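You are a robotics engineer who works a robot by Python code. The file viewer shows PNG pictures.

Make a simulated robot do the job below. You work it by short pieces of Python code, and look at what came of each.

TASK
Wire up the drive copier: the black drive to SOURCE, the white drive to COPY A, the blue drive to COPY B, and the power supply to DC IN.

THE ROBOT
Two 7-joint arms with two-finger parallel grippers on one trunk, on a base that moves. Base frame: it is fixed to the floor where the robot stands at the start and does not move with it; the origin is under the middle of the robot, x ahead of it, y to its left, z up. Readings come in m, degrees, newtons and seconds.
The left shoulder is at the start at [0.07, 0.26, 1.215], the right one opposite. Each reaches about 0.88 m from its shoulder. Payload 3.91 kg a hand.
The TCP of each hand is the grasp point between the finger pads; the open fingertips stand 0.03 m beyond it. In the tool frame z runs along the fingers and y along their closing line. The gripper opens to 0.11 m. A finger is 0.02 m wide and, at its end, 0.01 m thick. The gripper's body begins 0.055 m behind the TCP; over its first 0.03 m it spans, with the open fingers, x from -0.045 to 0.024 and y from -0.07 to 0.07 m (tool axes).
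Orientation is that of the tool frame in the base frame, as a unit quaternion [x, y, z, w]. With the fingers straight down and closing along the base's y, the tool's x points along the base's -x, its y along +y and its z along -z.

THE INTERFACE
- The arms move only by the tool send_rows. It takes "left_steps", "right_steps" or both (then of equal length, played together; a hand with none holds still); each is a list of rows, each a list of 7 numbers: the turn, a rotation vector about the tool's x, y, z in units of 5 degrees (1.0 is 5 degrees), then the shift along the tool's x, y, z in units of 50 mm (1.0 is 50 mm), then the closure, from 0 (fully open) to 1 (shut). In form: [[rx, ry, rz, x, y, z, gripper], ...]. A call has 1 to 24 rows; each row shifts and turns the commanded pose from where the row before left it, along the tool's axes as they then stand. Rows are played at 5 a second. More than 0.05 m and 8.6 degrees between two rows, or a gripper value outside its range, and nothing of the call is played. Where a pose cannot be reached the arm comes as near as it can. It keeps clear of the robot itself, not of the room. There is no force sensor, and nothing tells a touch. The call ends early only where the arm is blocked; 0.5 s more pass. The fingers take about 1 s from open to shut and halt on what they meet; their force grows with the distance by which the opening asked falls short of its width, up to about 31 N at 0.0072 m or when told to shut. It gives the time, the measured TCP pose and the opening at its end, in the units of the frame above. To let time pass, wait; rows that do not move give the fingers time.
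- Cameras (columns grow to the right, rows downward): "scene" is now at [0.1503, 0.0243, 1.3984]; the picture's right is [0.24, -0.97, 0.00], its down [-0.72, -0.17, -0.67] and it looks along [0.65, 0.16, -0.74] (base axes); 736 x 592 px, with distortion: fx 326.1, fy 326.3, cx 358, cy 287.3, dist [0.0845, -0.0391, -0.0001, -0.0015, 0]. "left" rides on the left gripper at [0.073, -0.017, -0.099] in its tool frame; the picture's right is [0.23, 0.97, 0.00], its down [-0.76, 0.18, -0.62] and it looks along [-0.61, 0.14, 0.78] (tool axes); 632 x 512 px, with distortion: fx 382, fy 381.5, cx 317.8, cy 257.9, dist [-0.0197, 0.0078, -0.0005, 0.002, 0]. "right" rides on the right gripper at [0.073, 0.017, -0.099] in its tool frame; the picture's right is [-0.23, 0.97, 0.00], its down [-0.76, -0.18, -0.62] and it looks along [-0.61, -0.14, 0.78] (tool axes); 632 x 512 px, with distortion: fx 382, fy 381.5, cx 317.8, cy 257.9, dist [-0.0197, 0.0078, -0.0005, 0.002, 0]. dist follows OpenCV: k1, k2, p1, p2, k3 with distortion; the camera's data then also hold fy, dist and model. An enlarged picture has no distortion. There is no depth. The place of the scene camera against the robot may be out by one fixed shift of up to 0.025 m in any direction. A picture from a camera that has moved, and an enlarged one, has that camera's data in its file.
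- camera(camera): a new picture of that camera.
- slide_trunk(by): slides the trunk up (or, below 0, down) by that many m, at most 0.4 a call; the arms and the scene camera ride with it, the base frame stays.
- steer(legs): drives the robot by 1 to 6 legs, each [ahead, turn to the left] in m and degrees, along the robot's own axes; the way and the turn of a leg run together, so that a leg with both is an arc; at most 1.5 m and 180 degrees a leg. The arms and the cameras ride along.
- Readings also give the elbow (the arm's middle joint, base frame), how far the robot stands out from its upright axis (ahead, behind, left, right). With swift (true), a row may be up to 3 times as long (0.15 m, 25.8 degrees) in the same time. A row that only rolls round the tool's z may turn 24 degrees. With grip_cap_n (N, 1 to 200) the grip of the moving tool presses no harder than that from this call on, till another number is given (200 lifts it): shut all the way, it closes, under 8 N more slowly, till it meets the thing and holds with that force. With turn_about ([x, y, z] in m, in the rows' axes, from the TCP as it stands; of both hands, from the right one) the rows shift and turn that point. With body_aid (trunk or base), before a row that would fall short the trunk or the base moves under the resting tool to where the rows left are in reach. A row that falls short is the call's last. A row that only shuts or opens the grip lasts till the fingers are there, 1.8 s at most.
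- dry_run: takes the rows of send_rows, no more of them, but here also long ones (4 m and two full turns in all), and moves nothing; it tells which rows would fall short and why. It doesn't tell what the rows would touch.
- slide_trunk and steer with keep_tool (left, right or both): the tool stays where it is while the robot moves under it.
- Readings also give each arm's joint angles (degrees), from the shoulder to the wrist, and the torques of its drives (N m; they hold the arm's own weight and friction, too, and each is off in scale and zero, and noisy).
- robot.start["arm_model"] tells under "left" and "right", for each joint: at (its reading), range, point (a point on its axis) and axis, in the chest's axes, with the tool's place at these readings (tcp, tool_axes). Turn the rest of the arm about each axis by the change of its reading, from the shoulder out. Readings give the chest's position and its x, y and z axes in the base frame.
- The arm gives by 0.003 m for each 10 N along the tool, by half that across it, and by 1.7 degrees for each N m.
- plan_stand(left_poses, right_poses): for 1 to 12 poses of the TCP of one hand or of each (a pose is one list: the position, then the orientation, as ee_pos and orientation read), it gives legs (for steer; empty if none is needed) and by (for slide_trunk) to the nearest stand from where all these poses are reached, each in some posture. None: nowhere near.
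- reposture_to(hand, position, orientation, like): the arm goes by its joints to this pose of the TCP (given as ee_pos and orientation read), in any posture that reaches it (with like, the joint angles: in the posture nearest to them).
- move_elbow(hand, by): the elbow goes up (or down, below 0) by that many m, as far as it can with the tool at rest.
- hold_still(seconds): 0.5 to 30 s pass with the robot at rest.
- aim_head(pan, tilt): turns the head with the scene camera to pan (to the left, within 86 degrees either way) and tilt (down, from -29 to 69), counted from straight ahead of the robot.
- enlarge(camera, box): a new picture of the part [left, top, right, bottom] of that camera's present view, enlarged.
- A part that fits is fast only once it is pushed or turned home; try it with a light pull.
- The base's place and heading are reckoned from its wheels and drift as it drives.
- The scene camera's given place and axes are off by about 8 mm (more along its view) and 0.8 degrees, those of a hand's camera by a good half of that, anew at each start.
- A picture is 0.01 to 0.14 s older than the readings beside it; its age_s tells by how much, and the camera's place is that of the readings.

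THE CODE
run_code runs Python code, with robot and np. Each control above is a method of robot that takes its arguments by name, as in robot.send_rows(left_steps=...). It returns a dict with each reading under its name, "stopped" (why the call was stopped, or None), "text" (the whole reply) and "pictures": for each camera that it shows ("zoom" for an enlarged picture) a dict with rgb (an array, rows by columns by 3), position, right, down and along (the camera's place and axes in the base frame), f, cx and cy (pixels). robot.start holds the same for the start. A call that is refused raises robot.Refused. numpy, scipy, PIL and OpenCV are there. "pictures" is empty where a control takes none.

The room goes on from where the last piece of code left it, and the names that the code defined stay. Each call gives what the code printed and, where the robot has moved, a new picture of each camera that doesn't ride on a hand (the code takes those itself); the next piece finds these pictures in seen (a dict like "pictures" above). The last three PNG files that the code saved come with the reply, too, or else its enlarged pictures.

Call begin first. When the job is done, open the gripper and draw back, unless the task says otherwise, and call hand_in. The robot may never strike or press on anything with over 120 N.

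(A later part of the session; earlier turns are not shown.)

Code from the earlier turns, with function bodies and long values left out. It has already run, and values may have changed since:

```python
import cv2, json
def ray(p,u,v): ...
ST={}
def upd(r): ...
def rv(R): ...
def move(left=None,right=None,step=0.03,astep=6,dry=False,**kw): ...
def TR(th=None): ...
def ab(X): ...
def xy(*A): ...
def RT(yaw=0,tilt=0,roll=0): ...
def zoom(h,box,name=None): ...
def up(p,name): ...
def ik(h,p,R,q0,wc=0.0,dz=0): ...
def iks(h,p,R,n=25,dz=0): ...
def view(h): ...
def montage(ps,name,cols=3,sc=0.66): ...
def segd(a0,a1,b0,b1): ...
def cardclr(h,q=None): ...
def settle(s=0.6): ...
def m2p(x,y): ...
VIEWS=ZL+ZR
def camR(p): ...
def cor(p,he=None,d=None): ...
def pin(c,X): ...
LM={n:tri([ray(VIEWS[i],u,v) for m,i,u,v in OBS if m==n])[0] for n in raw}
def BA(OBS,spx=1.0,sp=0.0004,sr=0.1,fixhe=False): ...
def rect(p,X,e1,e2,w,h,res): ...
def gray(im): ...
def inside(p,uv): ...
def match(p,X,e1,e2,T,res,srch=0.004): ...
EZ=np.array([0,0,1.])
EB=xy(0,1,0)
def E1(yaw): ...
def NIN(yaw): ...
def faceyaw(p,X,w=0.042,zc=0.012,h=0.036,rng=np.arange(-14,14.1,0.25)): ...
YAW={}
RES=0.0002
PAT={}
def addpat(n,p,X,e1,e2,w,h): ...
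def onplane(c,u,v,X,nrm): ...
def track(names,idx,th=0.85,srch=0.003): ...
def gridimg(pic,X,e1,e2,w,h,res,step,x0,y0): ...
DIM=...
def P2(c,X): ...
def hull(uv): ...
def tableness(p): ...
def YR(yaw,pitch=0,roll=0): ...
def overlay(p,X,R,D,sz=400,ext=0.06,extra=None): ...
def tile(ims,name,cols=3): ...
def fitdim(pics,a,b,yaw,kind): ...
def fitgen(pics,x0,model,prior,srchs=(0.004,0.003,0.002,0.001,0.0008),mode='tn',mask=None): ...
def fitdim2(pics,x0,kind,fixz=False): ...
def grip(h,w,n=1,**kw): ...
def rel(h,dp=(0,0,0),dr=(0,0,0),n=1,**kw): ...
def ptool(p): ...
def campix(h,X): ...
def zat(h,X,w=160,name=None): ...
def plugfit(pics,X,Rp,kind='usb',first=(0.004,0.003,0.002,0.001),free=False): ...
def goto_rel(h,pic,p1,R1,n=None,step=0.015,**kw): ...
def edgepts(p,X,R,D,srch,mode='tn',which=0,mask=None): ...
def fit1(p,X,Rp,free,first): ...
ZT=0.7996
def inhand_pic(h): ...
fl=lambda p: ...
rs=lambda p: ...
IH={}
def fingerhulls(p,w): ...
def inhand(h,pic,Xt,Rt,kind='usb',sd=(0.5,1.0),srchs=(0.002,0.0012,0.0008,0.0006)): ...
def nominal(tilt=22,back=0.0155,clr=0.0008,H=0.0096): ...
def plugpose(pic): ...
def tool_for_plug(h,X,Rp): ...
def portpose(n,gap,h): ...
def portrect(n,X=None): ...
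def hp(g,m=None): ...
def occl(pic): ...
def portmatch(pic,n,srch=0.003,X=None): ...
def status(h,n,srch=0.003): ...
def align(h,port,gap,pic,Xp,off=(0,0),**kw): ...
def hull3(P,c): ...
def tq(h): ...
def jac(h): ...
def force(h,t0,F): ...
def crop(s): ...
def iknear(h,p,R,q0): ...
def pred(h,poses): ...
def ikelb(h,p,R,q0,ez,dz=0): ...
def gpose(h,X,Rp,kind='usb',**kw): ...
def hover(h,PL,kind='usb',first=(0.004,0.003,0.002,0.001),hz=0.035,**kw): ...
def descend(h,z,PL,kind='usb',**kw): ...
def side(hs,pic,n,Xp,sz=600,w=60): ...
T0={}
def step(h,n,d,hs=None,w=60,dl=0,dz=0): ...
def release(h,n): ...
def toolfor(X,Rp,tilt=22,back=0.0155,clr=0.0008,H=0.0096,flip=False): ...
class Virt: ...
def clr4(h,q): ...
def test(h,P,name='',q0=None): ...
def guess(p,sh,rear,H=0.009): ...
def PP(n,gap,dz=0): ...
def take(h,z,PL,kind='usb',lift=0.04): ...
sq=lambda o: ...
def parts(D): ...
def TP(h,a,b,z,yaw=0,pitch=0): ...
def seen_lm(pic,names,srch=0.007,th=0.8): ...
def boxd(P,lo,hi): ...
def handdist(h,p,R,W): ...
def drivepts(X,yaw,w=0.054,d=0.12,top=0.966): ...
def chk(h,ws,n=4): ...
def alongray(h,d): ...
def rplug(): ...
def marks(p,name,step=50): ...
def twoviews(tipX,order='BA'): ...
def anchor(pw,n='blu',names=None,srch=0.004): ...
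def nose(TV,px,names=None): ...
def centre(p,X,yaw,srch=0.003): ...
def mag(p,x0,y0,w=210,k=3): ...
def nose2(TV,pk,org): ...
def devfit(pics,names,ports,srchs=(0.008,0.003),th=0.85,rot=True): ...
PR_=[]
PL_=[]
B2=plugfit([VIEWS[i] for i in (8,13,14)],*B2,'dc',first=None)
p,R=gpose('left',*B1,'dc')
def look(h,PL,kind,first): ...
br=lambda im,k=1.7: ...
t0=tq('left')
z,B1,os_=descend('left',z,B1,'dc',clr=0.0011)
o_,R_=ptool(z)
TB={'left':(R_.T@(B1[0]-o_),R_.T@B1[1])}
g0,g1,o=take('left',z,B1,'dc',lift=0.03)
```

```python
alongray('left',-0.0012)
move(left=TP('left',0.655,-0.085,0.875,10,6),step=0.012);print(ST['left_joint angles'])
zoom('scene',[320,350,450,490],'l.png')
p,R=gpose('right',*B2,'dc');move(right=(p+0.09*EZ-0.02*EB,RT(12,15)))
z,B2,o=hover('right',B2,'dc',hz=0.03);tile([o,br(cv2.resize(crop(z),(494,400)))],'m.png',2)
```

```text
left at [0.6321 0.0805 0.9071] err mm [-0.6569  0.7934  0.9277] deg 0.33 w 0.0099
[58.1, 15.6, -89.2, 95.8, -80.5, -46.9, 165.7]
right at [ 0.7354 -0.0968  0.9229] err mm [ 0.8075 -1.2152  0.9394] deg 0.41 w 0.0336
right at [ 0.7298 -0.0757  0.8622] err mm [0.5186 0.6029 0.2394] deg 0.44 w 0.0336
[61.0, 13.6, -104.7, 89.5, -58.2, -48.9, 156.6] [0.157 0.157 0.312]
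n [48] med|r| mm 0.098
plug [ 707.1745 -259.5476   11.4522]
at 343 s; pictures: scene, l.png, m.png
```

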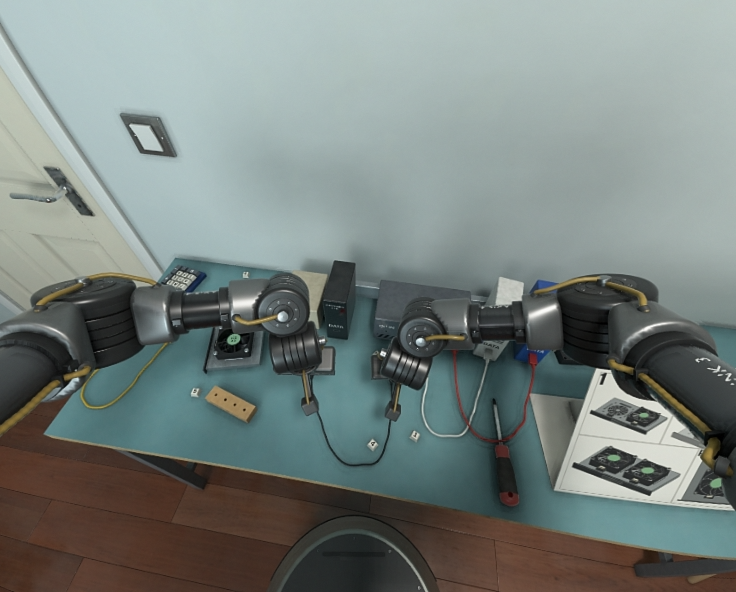

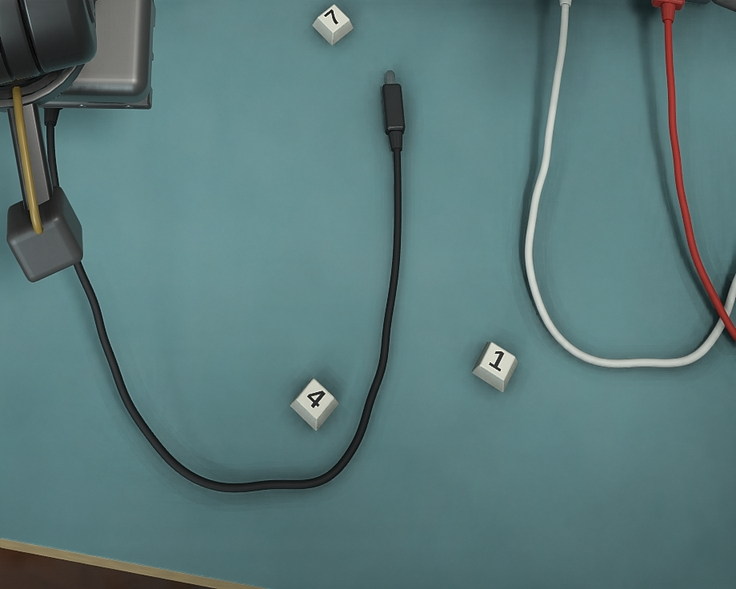

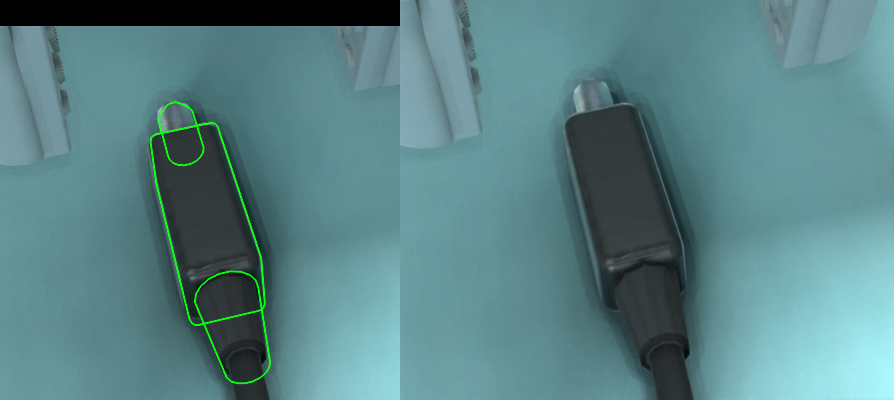

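```python
t0=tq('right');z,B2,os_=descend('right',z,B2,'dc');print(force('right',t0,TR()))
o_,R_=ptool(z);TB['right']=(R_.T@(B2[0]-o_),R_.T@B2[1]);print(TB['right'][0])
g0,g1,o=take('right',z,B2,'dc',lift=0.025);print(IH['right'])
tile([br(crop(g0)),br(crop(g1)),br(sq(o)),sq(os_[1])],'m.png',2)
zoom('scene',[320,380,450,490],'l.png');
```

```text
n [44] med|r| mm 0.113
plug [ 707.9628 -258.6334   11.4034]
n [42] med|r| mm 0.072
plug [ 705.1736 -259.1549   12.2605]
off [ 2.3028 -0.3554 -1.6405] [-0.0381  0.3774 -0.9908]
[ 0.2099  0.4579 -1.3926]
[-0.0132  0.0024  0.0328]
right width 0.0162
right width 0.01
n [18] med|r| mm 0.022
in hand shift [ 0.1889  0.4142 -0.0092  0.0047  0.0164 -0.0931]
(array([-0.0134,  0.0021,  0.0329]), array([[-0.9294, -0.0015, -0.3692],
       [-0.0016,  1.    , -0.0001],
       [ 0.3692,  0.0005, -0.9294]]), 'dc')
at 350 s; pictures: scene, m.png, l.png
```

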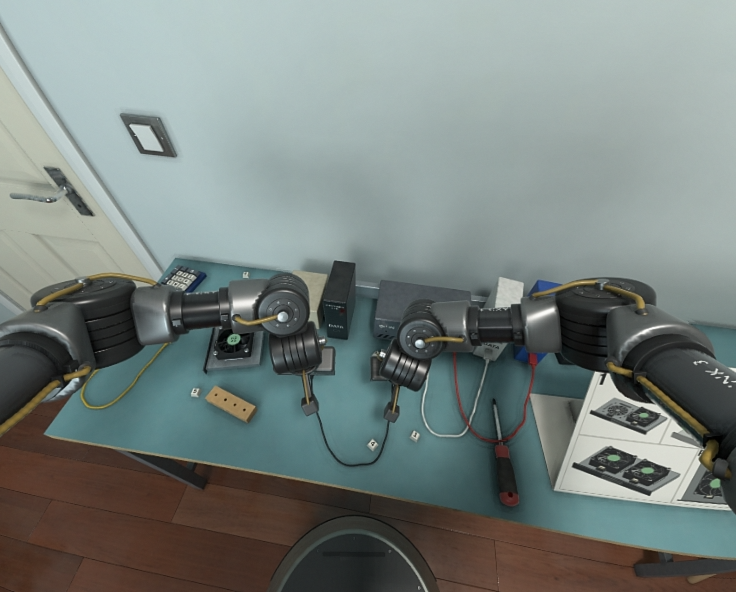

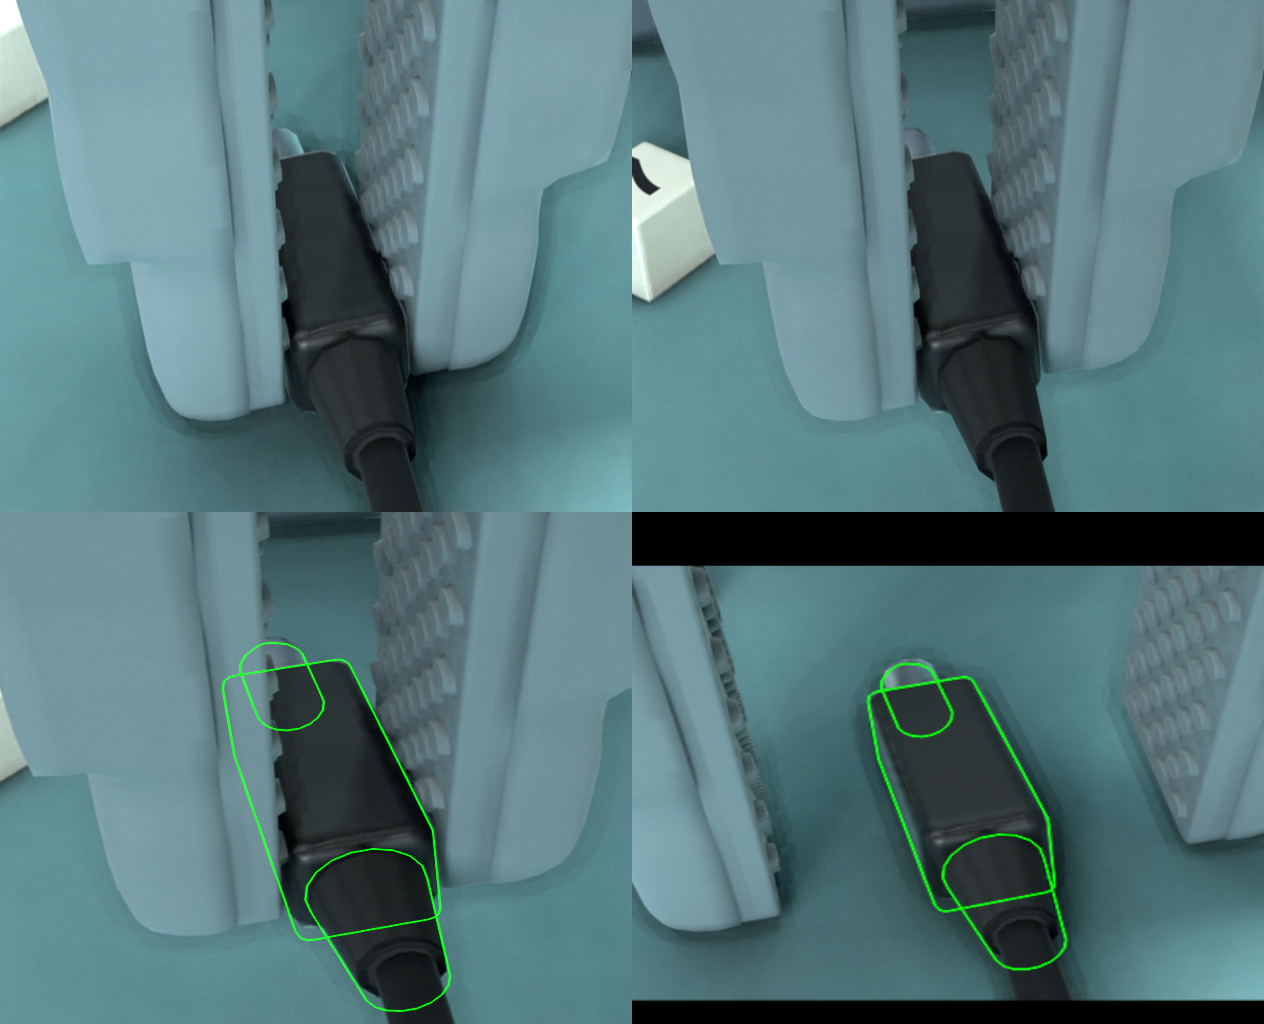

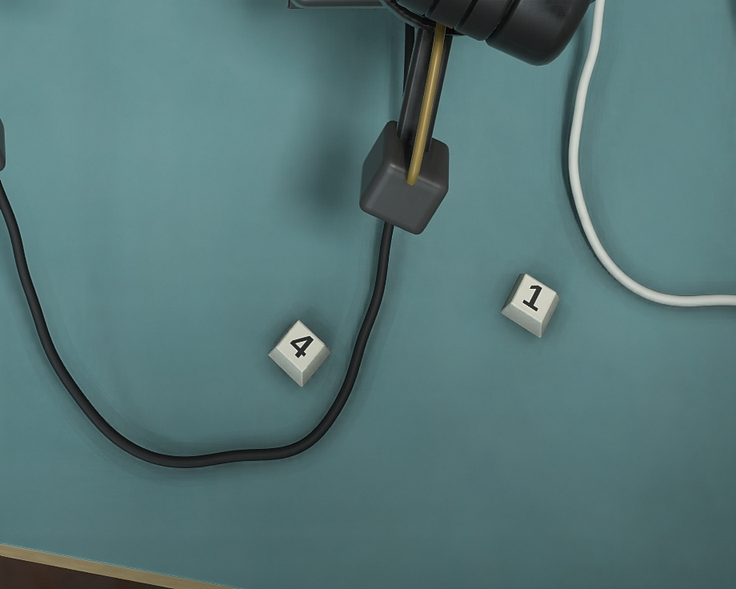

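```python
alongray('right',0.0026)
Lw=[TP('left',0.645,-0.09,0.885,8,8),TP('left',0.635,-0.09,0.925,3,12),TP('left',0.635,-0.09,0.99,-3,16)]
Rw=[TP('right',0.68,-0.277,0.87,11,5),TP('right',0.655,-0.277,0.925,11,10),TP('right',0.645,-0.272,0.99,12,16)]
r=move(left=Lw,right=Rw,step=0.015,dry=True)
if 'every row is in reach' in r['text']:
    ims=[]
    for l,rr_ in zip(Lw,Rw):
        move(left=l,right=rr_,step=0.008);settle(0.5);ims.append(cv2.resize(np.asarray(zoom('scene',[300,385,450,505])['rgb']).astype(np.uint8),(552,442)))
    tile(ims,'m.png',2);print(ST['left_joint angles'],ST['right_joint angles'])
```

```text
right hand would fall short: row 11, 12, 13, 14 (row 11: joint 6 at its end (1 is at the shoulder); short by 0.006 m and 0.0 degrees; another posture of the arm reaches the last pose; with body_aid the robot looks for a place from which the rows are in reach)
at 350 s; pictures: scene
```

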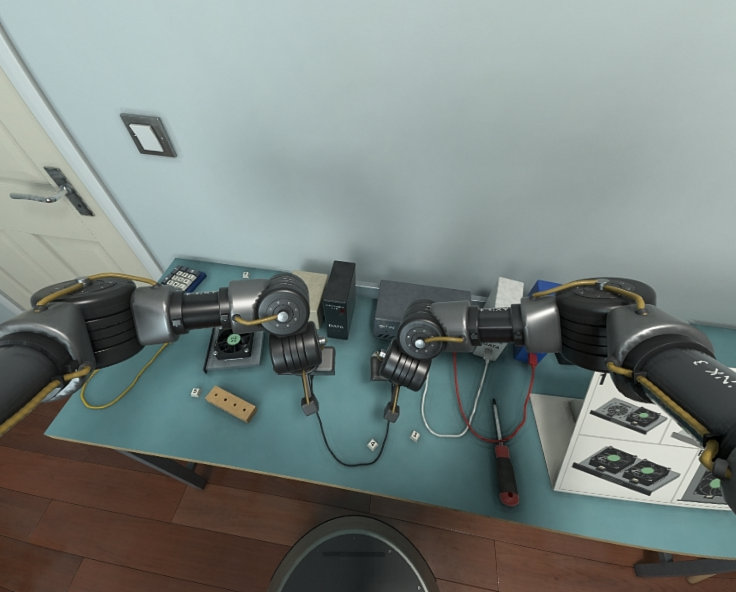

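```python
for yw,pt in ((20,18),(26,20)):
    Rw=[TP('right',0.68,-0.277,0.87,11,6),TP('right',0.655,-0.277,0.925,14,13),TP('right',0.645,-0.272,0.98,yw,pt)]
    Lw[2]=TP('left',0.635,-0.09,0.98,-3,18)
    r=move(left=Lw,right=Rw,step=0.015,dry=True)
    if 'every row is in reach' in r['text']: break
if 'every row is in reach' in r['text']:
    ims=[]
    for l,rr_ in zip(Lw,Rw):
        move(left=l,right=rr_,step=0.008);settle(0.5);ims.append(cv2.resize(np.asarray(zoom('scene',[300,385,450,505])['rgb']).astype(np.uint8),(552,442)))
    tile(ims,'m.png',2);print(ST['left_joint angles'],ST['right_joint angles'])
```

```text
right hand would fall short: row 11, 12, 13 (row 11: joint 6 at its end (1 is at the shoulder); short by 0.014 m and 2.0 degrees; another posture of the arm reaches the last pose; with body_aid the robot looks for a place from which the rows are in reach)
right hand would fall short: row 10, 11, 12, 13 (row 10: joint 6 at its end (1 is at the shoulder); short by 0.004 m and 1.0 degrees; another posture of the arm reaches the last pose; with body_aid the robot looks for a place from which the rows are in reach)
at 350 s; pictures: scene
```

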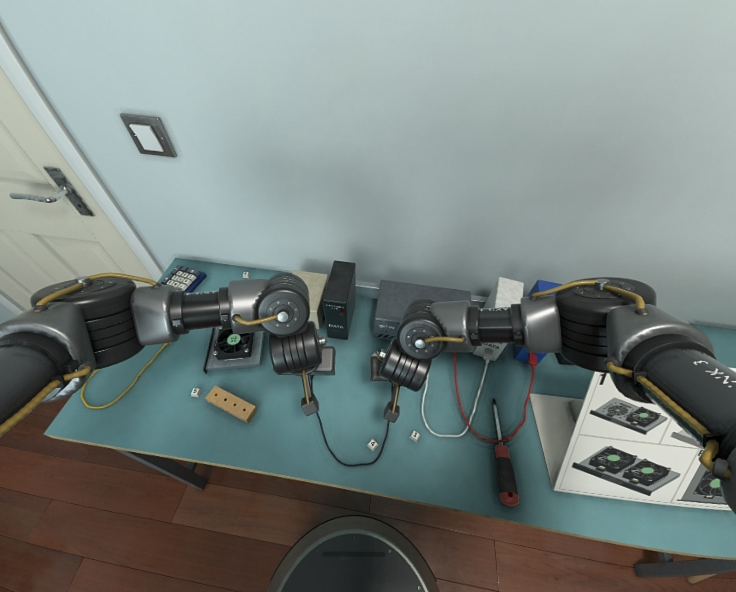

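```python
print(ST['right_joint angles'])
Rw=[TP('right',0.68,-0.277,0.87,11,6),TP('right',0.655,-0.277,0.925,11,10),TP('right',0.645,-0.272,0.98,12,16)]
pred('right',Rw)
move(right=Rw,step=0.015,dry=True)
for b,yw,pt in ((-0.29,10,16),(-0.29,5,18),(-0.275,5,12)):
    Rw[2]=TP('right',0.645,b,0.98,yw,pt);Lw[2]=TP('left',0.635,-0.085,0.98,2,18);print(b,yw,pt)
    move(left=Lw,right=Rw,step=0.015,dry=True)
```

```text
[60.3, 13.5, -104.5, 88.5, -57.2, -48.4, 155.8]
right [  65.   15. -102.   98.  -71.  -42.  170.] err 0.00 margin 2 elbow [ 0.65 -0.52  1.22] j5 [ 0.64 -0.3   1.15] card [0.173 0.172 0.3  ]
right [ 64.  18. -90. 106. -84. -36. 172.] err 1.78 margin 0 elbow [ 0.65 -0.54  1.22] j5 [ 0.65 -0.3   1.21] card [0.169 0.169 0.297]
right [ 74.  18. -91. 108. -84. -19. 172.] err 3.03 margin 0 elbow [ 0.67 -0.53  1.28] j5 [ 0.66 -0.3   1.27] card [0.226 0.224 0.304]
right hand would fall short: row 11, 12, 13 (row 11: joint 6 at its end (1 is at the shoulder); short by 0.008 m and 1.0 degrees; another posture of the arm reaches the last pose; with body_aid the robot looks for a place from which the rows are in reach)
-0.29 10 16
right hand would fall short: row 11, 12, 13 (row 11: joint 6 at its end (1 is at the shoulder); short by 0.009 m and 1.0 degrees; another posture of the arm reaches the last pose; with body_aid the robot looks for a place from which the rows are in reach)
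-0.29 5 18
right hand would fall short: row 11, 12, 13 (row 11: joint 6 at its end (1 is at the shoulder); short by 0.011 m and 2.0 degrees; another posture of the arm reaches the last pose; with body_aid the robot looks for a place from which the rows are in reach)
-0.275 5 12
right hand would fall short: row 11, 12, 13 (row 11: joint 6 at its end (1 is at the shoulder); short by 0.003 m and 0.0 degrees; another posture of the arm reaches the last pose; with body_aid the robot looks for a place from which the rows are in reach)
at 350 s; pictures: scene
```

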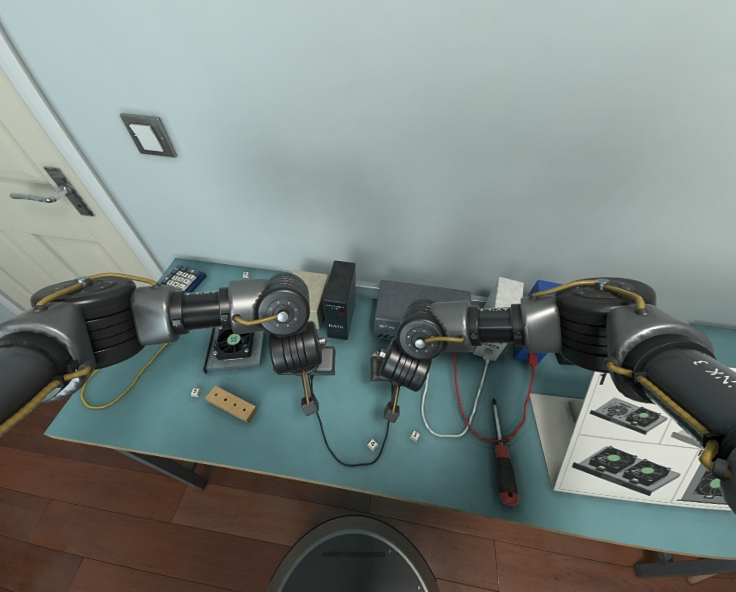

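```python
Rw=[TP('right',0.68,-0.27,0.87,21,6),TP('right',0.66,-0.265,0.925,29,12),TP('right',0.652,-0.26,0.98,32,16)]
Lw[2]=TP('left',0.635,-0.07,0.98,-3,16);Lw[1]=TP('left',0.635,-0.08,0.925,3,12)
pred('right',Rw);pred('left',Lw)
r=move(left=Lw,right=Rw,step=0.015,dry=True)
if 'every row is in reach' in r['text']:
    ims=[]
    for l,rr_ in zip(Lw,Rw):
        move(left=l,right=rr_,step=0.008);settle(0.5);ims.append(cv2.resize(np.asarray(zoom('scene',[300,385,450,505])['rgb']).astype(np.uint8),(552,442)))
    tile(ims,'m.png',2);print(ST['left_joint angles'],ST['right_joint angles'])
```

```text
right [  66.   17. -103.   99.  -66.  -41.  157.] err 0.00 margin 15 elbow [ 0.65 -0.53  1.23] j5 [ 0.65 -0.31  1.15] card [0.173 0.17  0.296]
right [  73.   16. -101.  106.  -76.  -30.  160.] err 0.00 margin 8 elbow [ 0.67 -0.52  1.27] j5 [ 0.64 -0.29  1.22] card [0.216 0.213 0.305]
right [ 79.  14. -98. 110. -82. -19. 164.] err 0.00 margin 2 elbow [ 0.68 -0.51  1.31] j5 [ 0.64 -0.28  1.28] card [0.26  0.258 0.316]
left [ 60.  15. -90.  98. -83. -44. 167.] err 0.00 margin 1 elbow [0.52 0.13 1.2 ] j5 [ 0.61 -0.08  1.17] card [0.743 0.497 0.493]
left [ 68.  18. -93. 105. -84. -33. 169.] err 0.00 margin 0 elbow [0.54 0.15 1.24] j5 [ 0.61 -0.08  1.22] card [0.761 0.517 0.508]
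left [ 78.  19. -95. 110. -84. -20. 167.] err 0.00 margin 0 elbow [0.55 0.16 1.31] j5 [ 0.62 -0.07  1.28] card [0.779 0.541 0.519]
every row is in reach
left at [0.6257 0.0745 0.917 ] err mm [ 0.6599  1.0806 -0.0086] deg 0.26 w 0.0099
right at [ 0.7096 -0.0963  0.9003] err mm [ 0.277  -0.9742  0.5268] deg 0.22 w 0.01
left at [0.6139 0.0837 0.9581] err mm [-0.128   0.726  -0.4633] deg 0.53 w 0.0099
right at [ 0.6925 -0.0962  0.9583] err mm [-0.8753 -0.3038  1.2112] deg 0.33 w 0.01
left at [0.6123 0.0937 1.0152] err mm [-0.6244 -1.5051  0.2455] deg 0.39 w 0.0099
right at [ 0.6859 -0.0927  1.0131] err mm [-0.8224 -0.5097 -0.3387] deg 0.34 w 0.01
[86.7, 16.7, -109.2, 111.5, -71.7, -15.9, 170.3] [86.1, 12.2, -109.4, 111.3, -71.0, -16.6, 166.2]
at 358 s; pictures: scene, m.png
```

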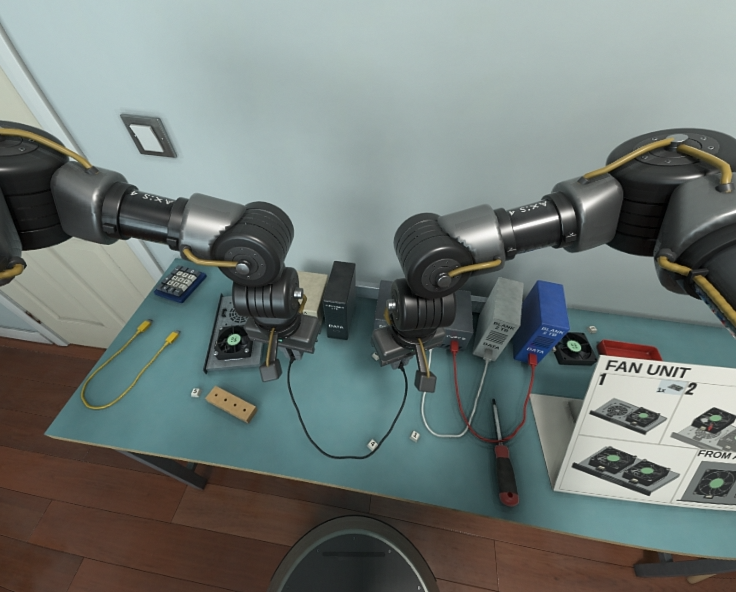

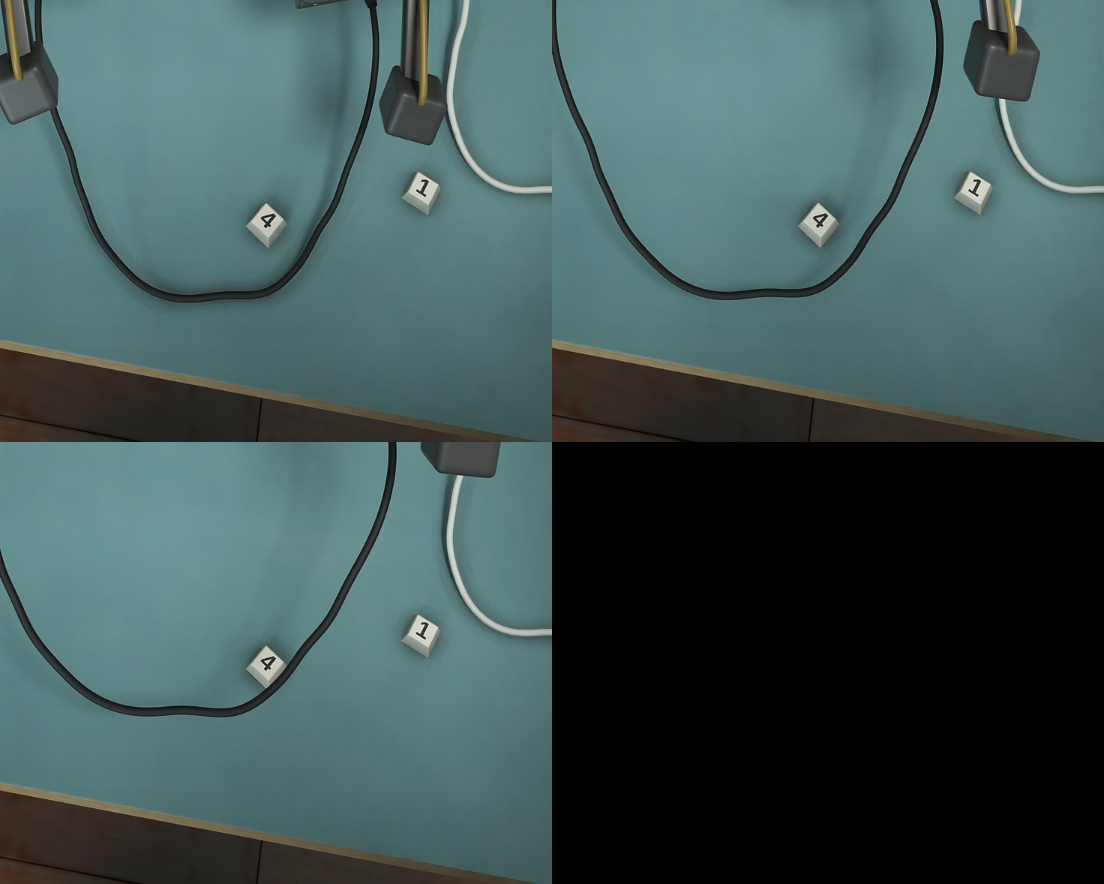

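```python
def PT(h,n,gap,dz=0,dl=0,dyaw=0,pitch=0):
    X,R=portpose(n,gap,h);return tool_for_plug(h,X+dz*EZ+dl*R[:,1],YR(YAW[n]+dyaw,pitch))
Lw=[TP('left',0.73,-0.025,0.98,-3,14),PT('left','dco',0.028,0.06,pitch=7),PT('left','dco',0.022,0.0)]
Rw=[TP('right',0.735,-0.235,0.98,22,14),PT('right','dci',0.028,0.06,dyaw=10,pitch=7),PT('right','dci',0.022,0.012)]
chk('left',Lw);chk('right',Rw)
r=move(left=Lw,right=Rw,step=0.02,dry=True)
if 'every row is in reach' in r['text']:
    move(left=Lw,right=Rw,step=0.012);settle();print(ST['left_joint angles'],ST['right_joint angles'])
    wl=zoom('left',[170,90,470,330]);wr=zoom('right',[170,90,470,330])
    tile([br(overlay(wl,*plugpose(wl),DIM['dc'],600,0.12,[portrect('dco')])),br(overlay(wr,*plugpose(wr),DIM['dc'],600,0.12,[portrect('dci')]))],'m.png',2)
```

```text
left [ 0.71  -0.026  1.014] card ('body', 467) drives ('fing', 58)
left [ 0.726 -0.011  0.936] card ('body', 508) drives ('body', 39)
left [ 0.728 -0.011  0.873] card ('body', 519) drives ('body', 34)
right [ 0.718 -0.244  1.013] card ('body', 257) drives ('fing', 89)
right [ 0.732 -0.241  0.934] card ('body', 278) drives ('body', 58)
right [ 0.733 -0.237  0.883] card ('body', 286) drives ('body', 49)
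every row is in reach
left at [0.7042 0.1811 0.8737] err mm [-0.6471 -1.3254  0.6581] deg 0.35 w 0.0099
right at [ 0.7684 -0.0342  0.8828] err mm [-1.6171 -0.0546 -0.5765] deg 0.29 w 0.01
[71.3, 19.5, -115.8, 80.7, -40.9, -29.0, 137.3] [64.9, 6.8, -102.4, 76.5, -63.2, -41.5, 165.1]
at 363 s; pictures: scene, m.png
```

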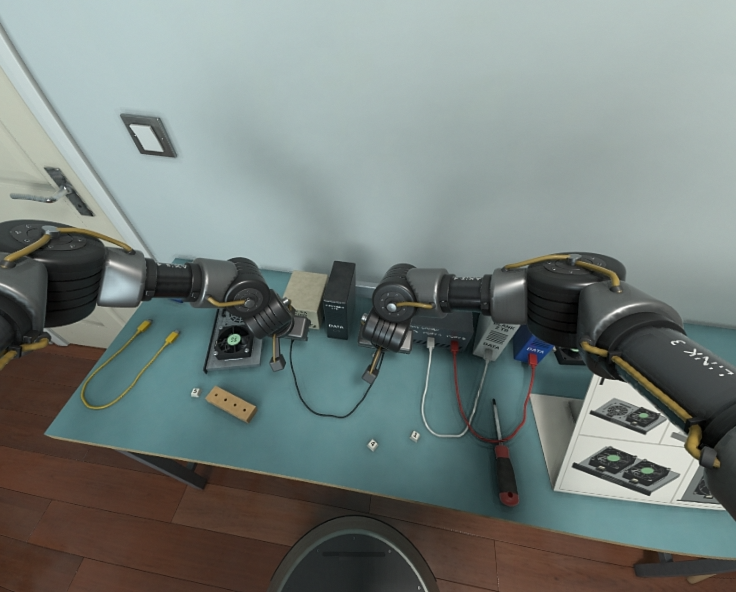

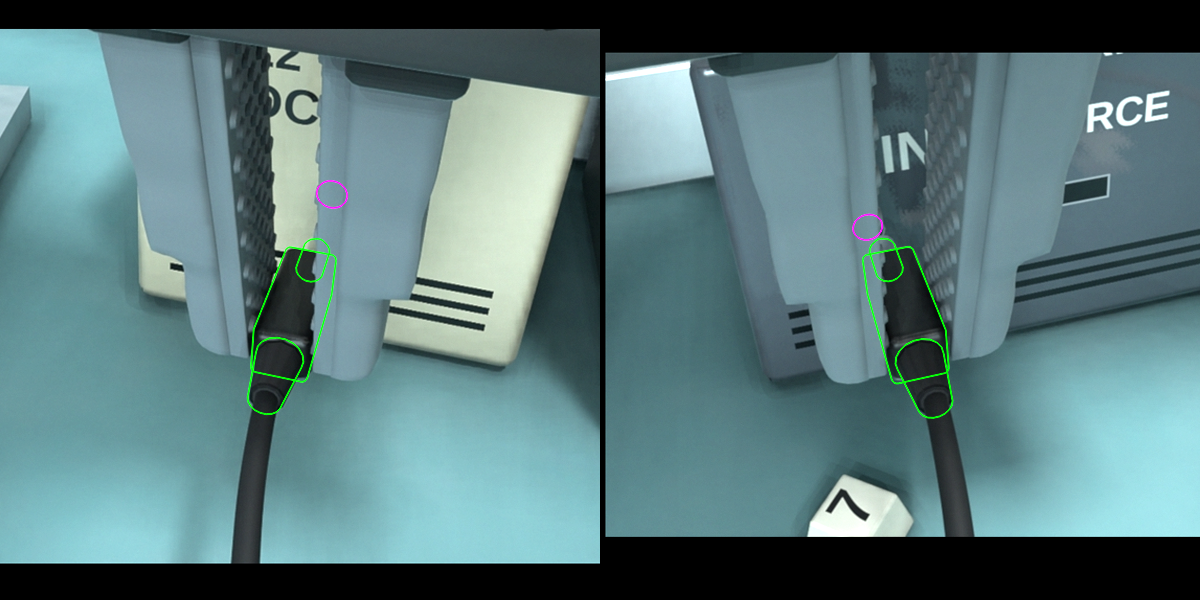

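```python
FACE={}
def mkface(n,p,x0,x1,z0,z1):
    e=E1(YAW[n]);X,sc=match(p,LM[n],*PAT[n],RES,0.004)
    T=gray(rect(p,X,e,-EZ,0.012,0.012,0.0001)[0])[::-1,::-1].copy();X2,s2=match(p,X,e,-EZ,T,0.0001,0.002);print(n,sc,s2,(X2-X)/2*1e3)
    if s2>0.9: X=(X+X2)/2
    off=((x0+x1)/2,(z0+z1)/2);im,uv=rect(p,X+off[0]*e+off[1]*EZ,e,-EZ,x1-x0,z1-z0,RES);FACE[n]=(off,gray(im));return im
def occl(pic):
    h=pic['hand'];Hh,Ww=pic['rgb'].shape[:2];M=np.zeros((Hh,Ww),np.uint8);c=cor(pic)
    if h in IH:
        X,R=plugpose(pic);D=DIM[IH[h][2]];o,Rt=ptool(pic);dy=IH[h][0][1];w=D['W']
        for q in parts(D): cv2.fillConvexPoly(M,np.round(hull(P2(c,q@R.T+X))).astype(np.int32),1)
        for s in(-1,1):
            for sec in (((w/2-0.0007,0.031),(w/2+0.012,0.031),(w/2-0.0007,0.01),(w/2+0.0135,0.01)),((w/2-0.0007,0.014),(w/2+0.017,0.014),(w/2-0.0007,-0.045),(w/2+0.024,-0.045))):
                B=np.array([[x,s*y+dy,zz] for x in(-0.012,0.012) for y,zz in sec]);cv2.fillConvexPoly(M,np.round(hull(P2(c,B@Rt.T+o))).astype(np.int32),1)
        B=np.array([[x,y,zz] for x in(-0.028,0.024) for y in(-0.06,0.06) for zz in(-0.04,-0.06)]);cv2.fillConvexPoly(M,np.round(hull(pin(c,B@Rt.T+o))).astype(np.int32),1)
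    return cv2.dilate(M,np.ones((5,5),np.uint8))
def facematch(pic,n,srch=0.004):
    off,T=FACE[n];e1=E1(YAW[n]);h,w=T.shape;k=int(srch/RES);X=LM[n]
    im,uv=rect(pic,X+off[0]*e1+off[1]*EZ,e1,-EZ,(w+2*k)*RES,(h+2*k)*RES,RES)
    m=cv2.remap(1-occl(pic),uv[...,0],uv[...,1],cv2.INTER_NEAREST)>0
    G=hp(gray(im),m);Th=hp(T);mf=m.astype(np.float32)
    num=cv2.matchTemplate(G,Th,cv2.TM_CCORR);d1=cv2.matchTemplate(G*G,np.ones_like(Th),cv2.TM_CCORR);d2=cv2.matchTemplate(mf,Th*Th,cv2.TM_CCORR)
    M=num/np.sqrt(np.maximum(d1*d2,1e-3));j,i=np.unravel_index(M[1:-1,1:-1].argmax(),(2*k-1,2*k-1));j+=1;i+=1
    di=.5*(M[j,i-1]-M[j,i+1])/(M[j,i-1]-2*M[j,i]+M[j,i+1]);dj=.5*(M[j-1,i]-M[j+1,i])/(M[j-1,i]-2*M[j,i]+M[j+1,i])
    Gs=G[j:j+h,i:i+w];vis=np.clip(np.stack([Gs/Gs.std()*25+128,Th/Th.std()*25+128,Th/Th.std()*25+128],2),0,255).astype(np.uint8)
    return X+(i+di-k)*RES*e1-(j+dj-k)*RES*EZ,M[j,i],vis
WB=[170,90,470,330]
def status2(h,n):
    pic=zoom(h,WB);Xp,sc,vis=facematch(pic,n);X,R=plugpose(pic);F=YR(YAW[n]);tip=X+R[:,0]*DIM[IH[h][2]]['l'];e=F.T@(tip-Xp)
    print(n,'score %.2f'%sc,'port seen off',F.T@(Xp-LM[n])*1e3,'tip-port mm',e*1e3,'ang',np.degrees(rv(F.T@R)))
    z=inhand_pic(h);return pic,Xp,e,br(overlay(z,X,R,DIM[IH[h][2]],600,0.05,[portrect(n,Xp)])),cv2.resize(vis,(600,600))
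a=mkface('dco',PL_[2],-0.042,0.042,-0.036,0.028);b=mkface('dci',PR_[1],-0.027,0.075,-0.036,0.028)
pic,Xp,e,o1,v1=status2('left','dco');align('left','dco',0.010,pic,Xp);settle()
pic,Xp,e,o1,v1=status2('left','dco');align('left','dco',0.004,pic,Xp);settle()
pic,Xp,e,o2,v2=status2('left','dco')
tile([o1,v1,o2,v2],'m.png',2)
```

```text
dco 0.99631405 0.9989415 [-0.0002  0.0005 -0.0022]
dci 0.85302526 0.75693315 [ 0.002  -0.0068  0.0005]
dco score 0.96 port seen off [ 0.     -0.6569  0.813 ] tip-port mm [-22.6181  -0.261   -0.2596] ang [-0.024   0.3766 -0.0421]
dco score 0.96 port seen off [0.     0.2863 1.2315] tip-port mm [-10.2684  -0.5468   0.8144] ang [-0.0158 -0.2253 -0.0328]
dco score 0.95 port seen off [-0.     -1.3882  0.9427] tip-port mm [-3.1867  0.8011 -0.1226] ang [-0.0638 -0.1808 -0.1462]
at 366 s; pictures: scene, m.png
```

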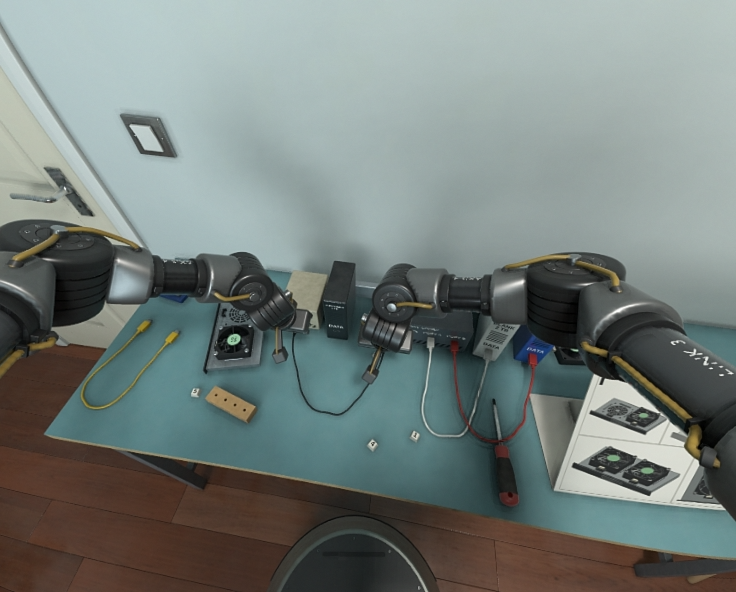

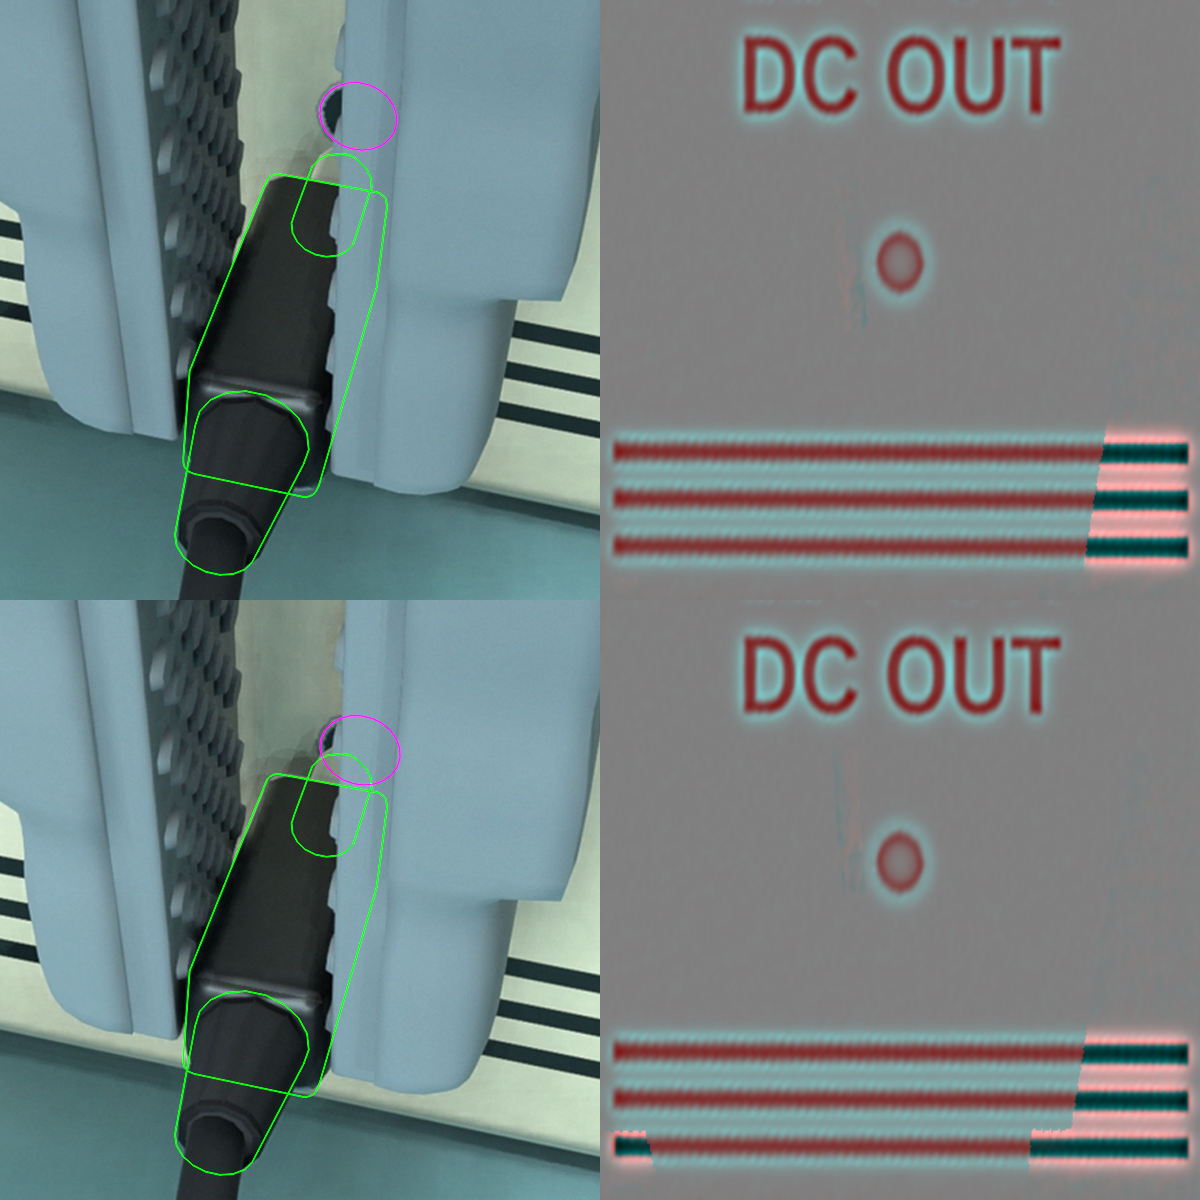

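```python
F=YR(YAW['dco']);rel('left',F@[0,-0.0009,-0.0004]);settle();pic,Xp,e,o2,v2=status2('left','dco')
T0['left']=tq('left');ims=[]
for d in (0.003,0.003,0.003,0.002):
    g,f,im,own=step('left','dco',d);ims.append(br(own,1.4))
    if f[0]>6 or abs(f[1])>3.5 or abs(f[2])>3.5: break
tile(ims,'m.png',2)
```

```text
dco score 0.94 port seen off [-0.     -0.3755 -0.5204] tip-port mm [-2.7839 -0.3492 -0.8236] ang [-0.013  -0.1484 -0.0489]
step 3.0 shoulder [-10.6   1.3  -1.3] force [ 0.2  0.  -0.6]
step 3.0 shoulder [-9.2 -0.1  0.6] force [ 2.4 -1.2 -0.3]
step 3.0 shoulder [-5.1 -0.6  1.1] force [ 5.3 -0.9 -2.9]
step 2.0 shoulder [-4.9 -0.4 -0.7] force [ 7.5 -1.  -2.9]
at 372 s; pictures: scene, m.png
```

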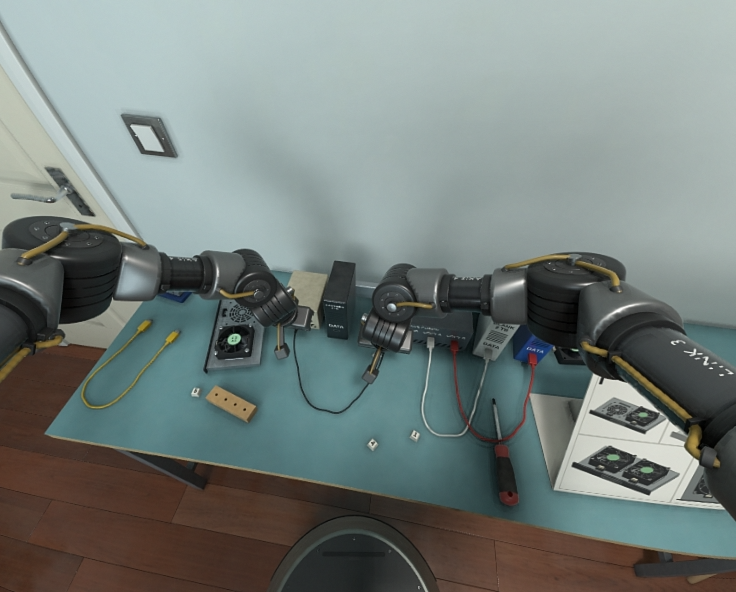

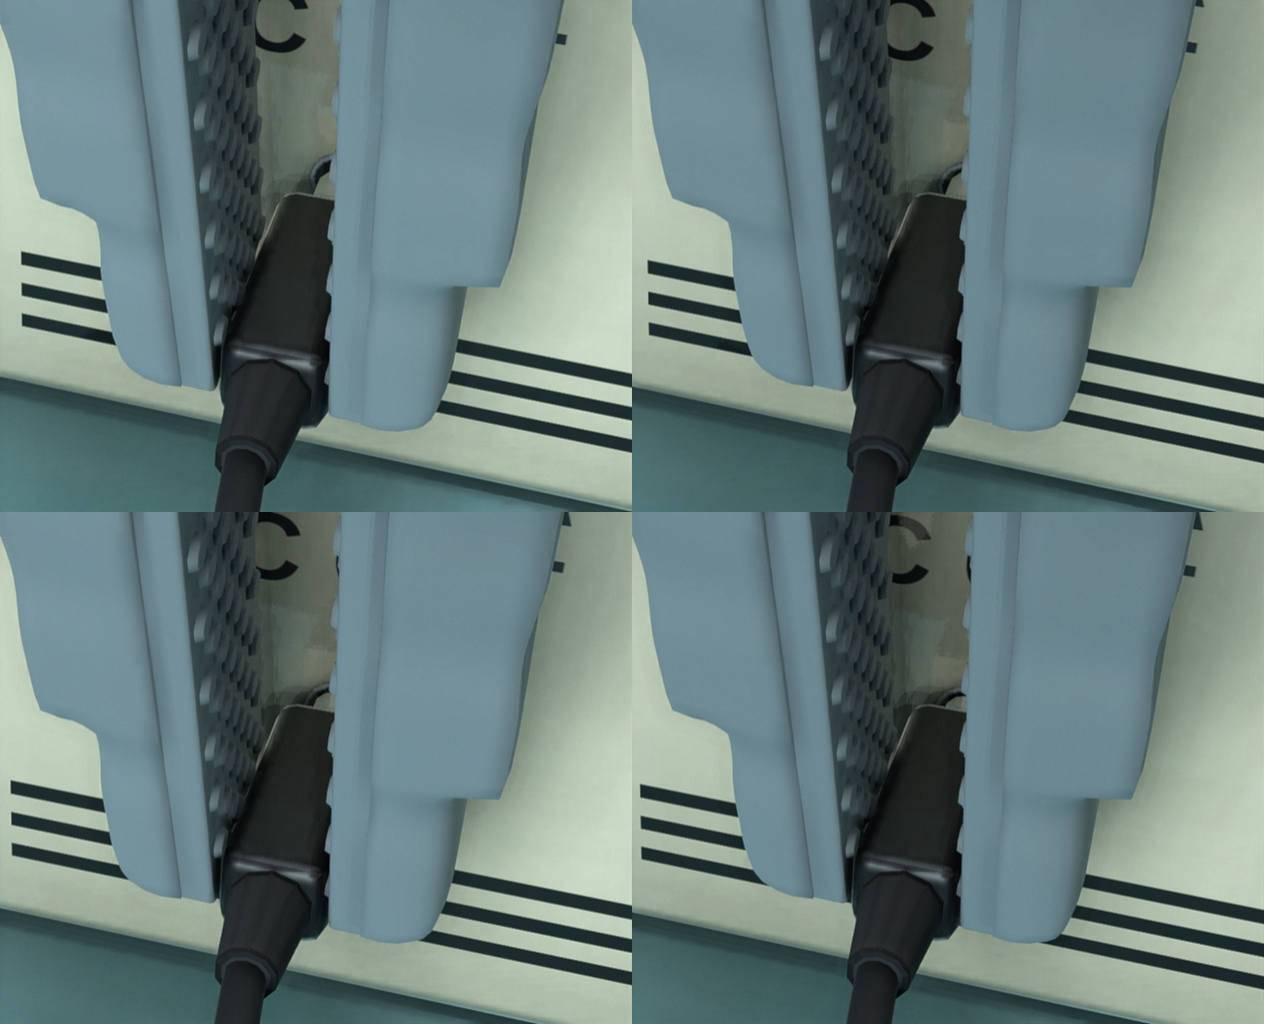

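```python
def facerow(h,n):
    pic=zoom(h,WB);Xp,sc,vis=facematch(pic,n,0.008);c=cor(pic);X,R=plugpose(pic)
    o,w=ray(c,*pin(c,Xp)[0]);t=((X-o)@R[:,2])/(w@R[:,2]);return float(((o+w*t)-X)@R[:,0])*1e3,sc
def push(h,n,steps,hs=None,fmax=14):
    ims=[];last=None;still=0
    for d in steps:
        g,f,im,own=step(h,n,d,hs,50,dz=float(np.clip(-FL_[2]*0.0002,-0.0006,0.0006)) if abs(FL_[2])>2 else 0,dl=float(np.clip(-FL_[1]*0.0002,-0.0006,0.0006)) if abs(FL_[1])>2 else 0);FL_[:]=f
        gap,sc=facerow(h,n);print('    gap by picture %.2f (%.2f)'%(gap,sc));ims.append(br(im if hs else own,1.4))
        if last is not None and abs(gap-last)<0.25 and gap<2.0: still+=1
        last=gap
        if f[0]>fmax or still>=2: break
    return ims
FL_=np.array(f);print(facerow('left','dco'))
ims=push('left','dco',[0.002]*7);tile(ims[-4:],'m.png',2)
```

```text
(6.457833736889369, np.float32(0.94166833))
step 2.0 shoulder [-5.3 -0.3  1.1] force [ 9.5 -0.6 -1.4]
    gap by picture 5.53 (0.96)
step 2.0 shoulder [-0.7  0.2 -0.2] force [ 8.1 -0.4 -1.3]
    gap by picture 2.53 (0.92)
step 2.0 shoulder [-0.3 -0.7  0.1] force [ 9.5 -0.3 -3.8]
    gap by picture 1.20 (0.92)
step 2.0 shoulder [-0.3  0.4 -0.4] force [13.6 -1.3 -2. ]
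    gap by picture 1.14 (0.93)
step 2.0 shoulder [ 0.7 -0.5  0.1] force [15.3 -0.9 -0.7]
    gap by picture 1.50 (0.91)
at 378 s; pictures: scene, m.png
```

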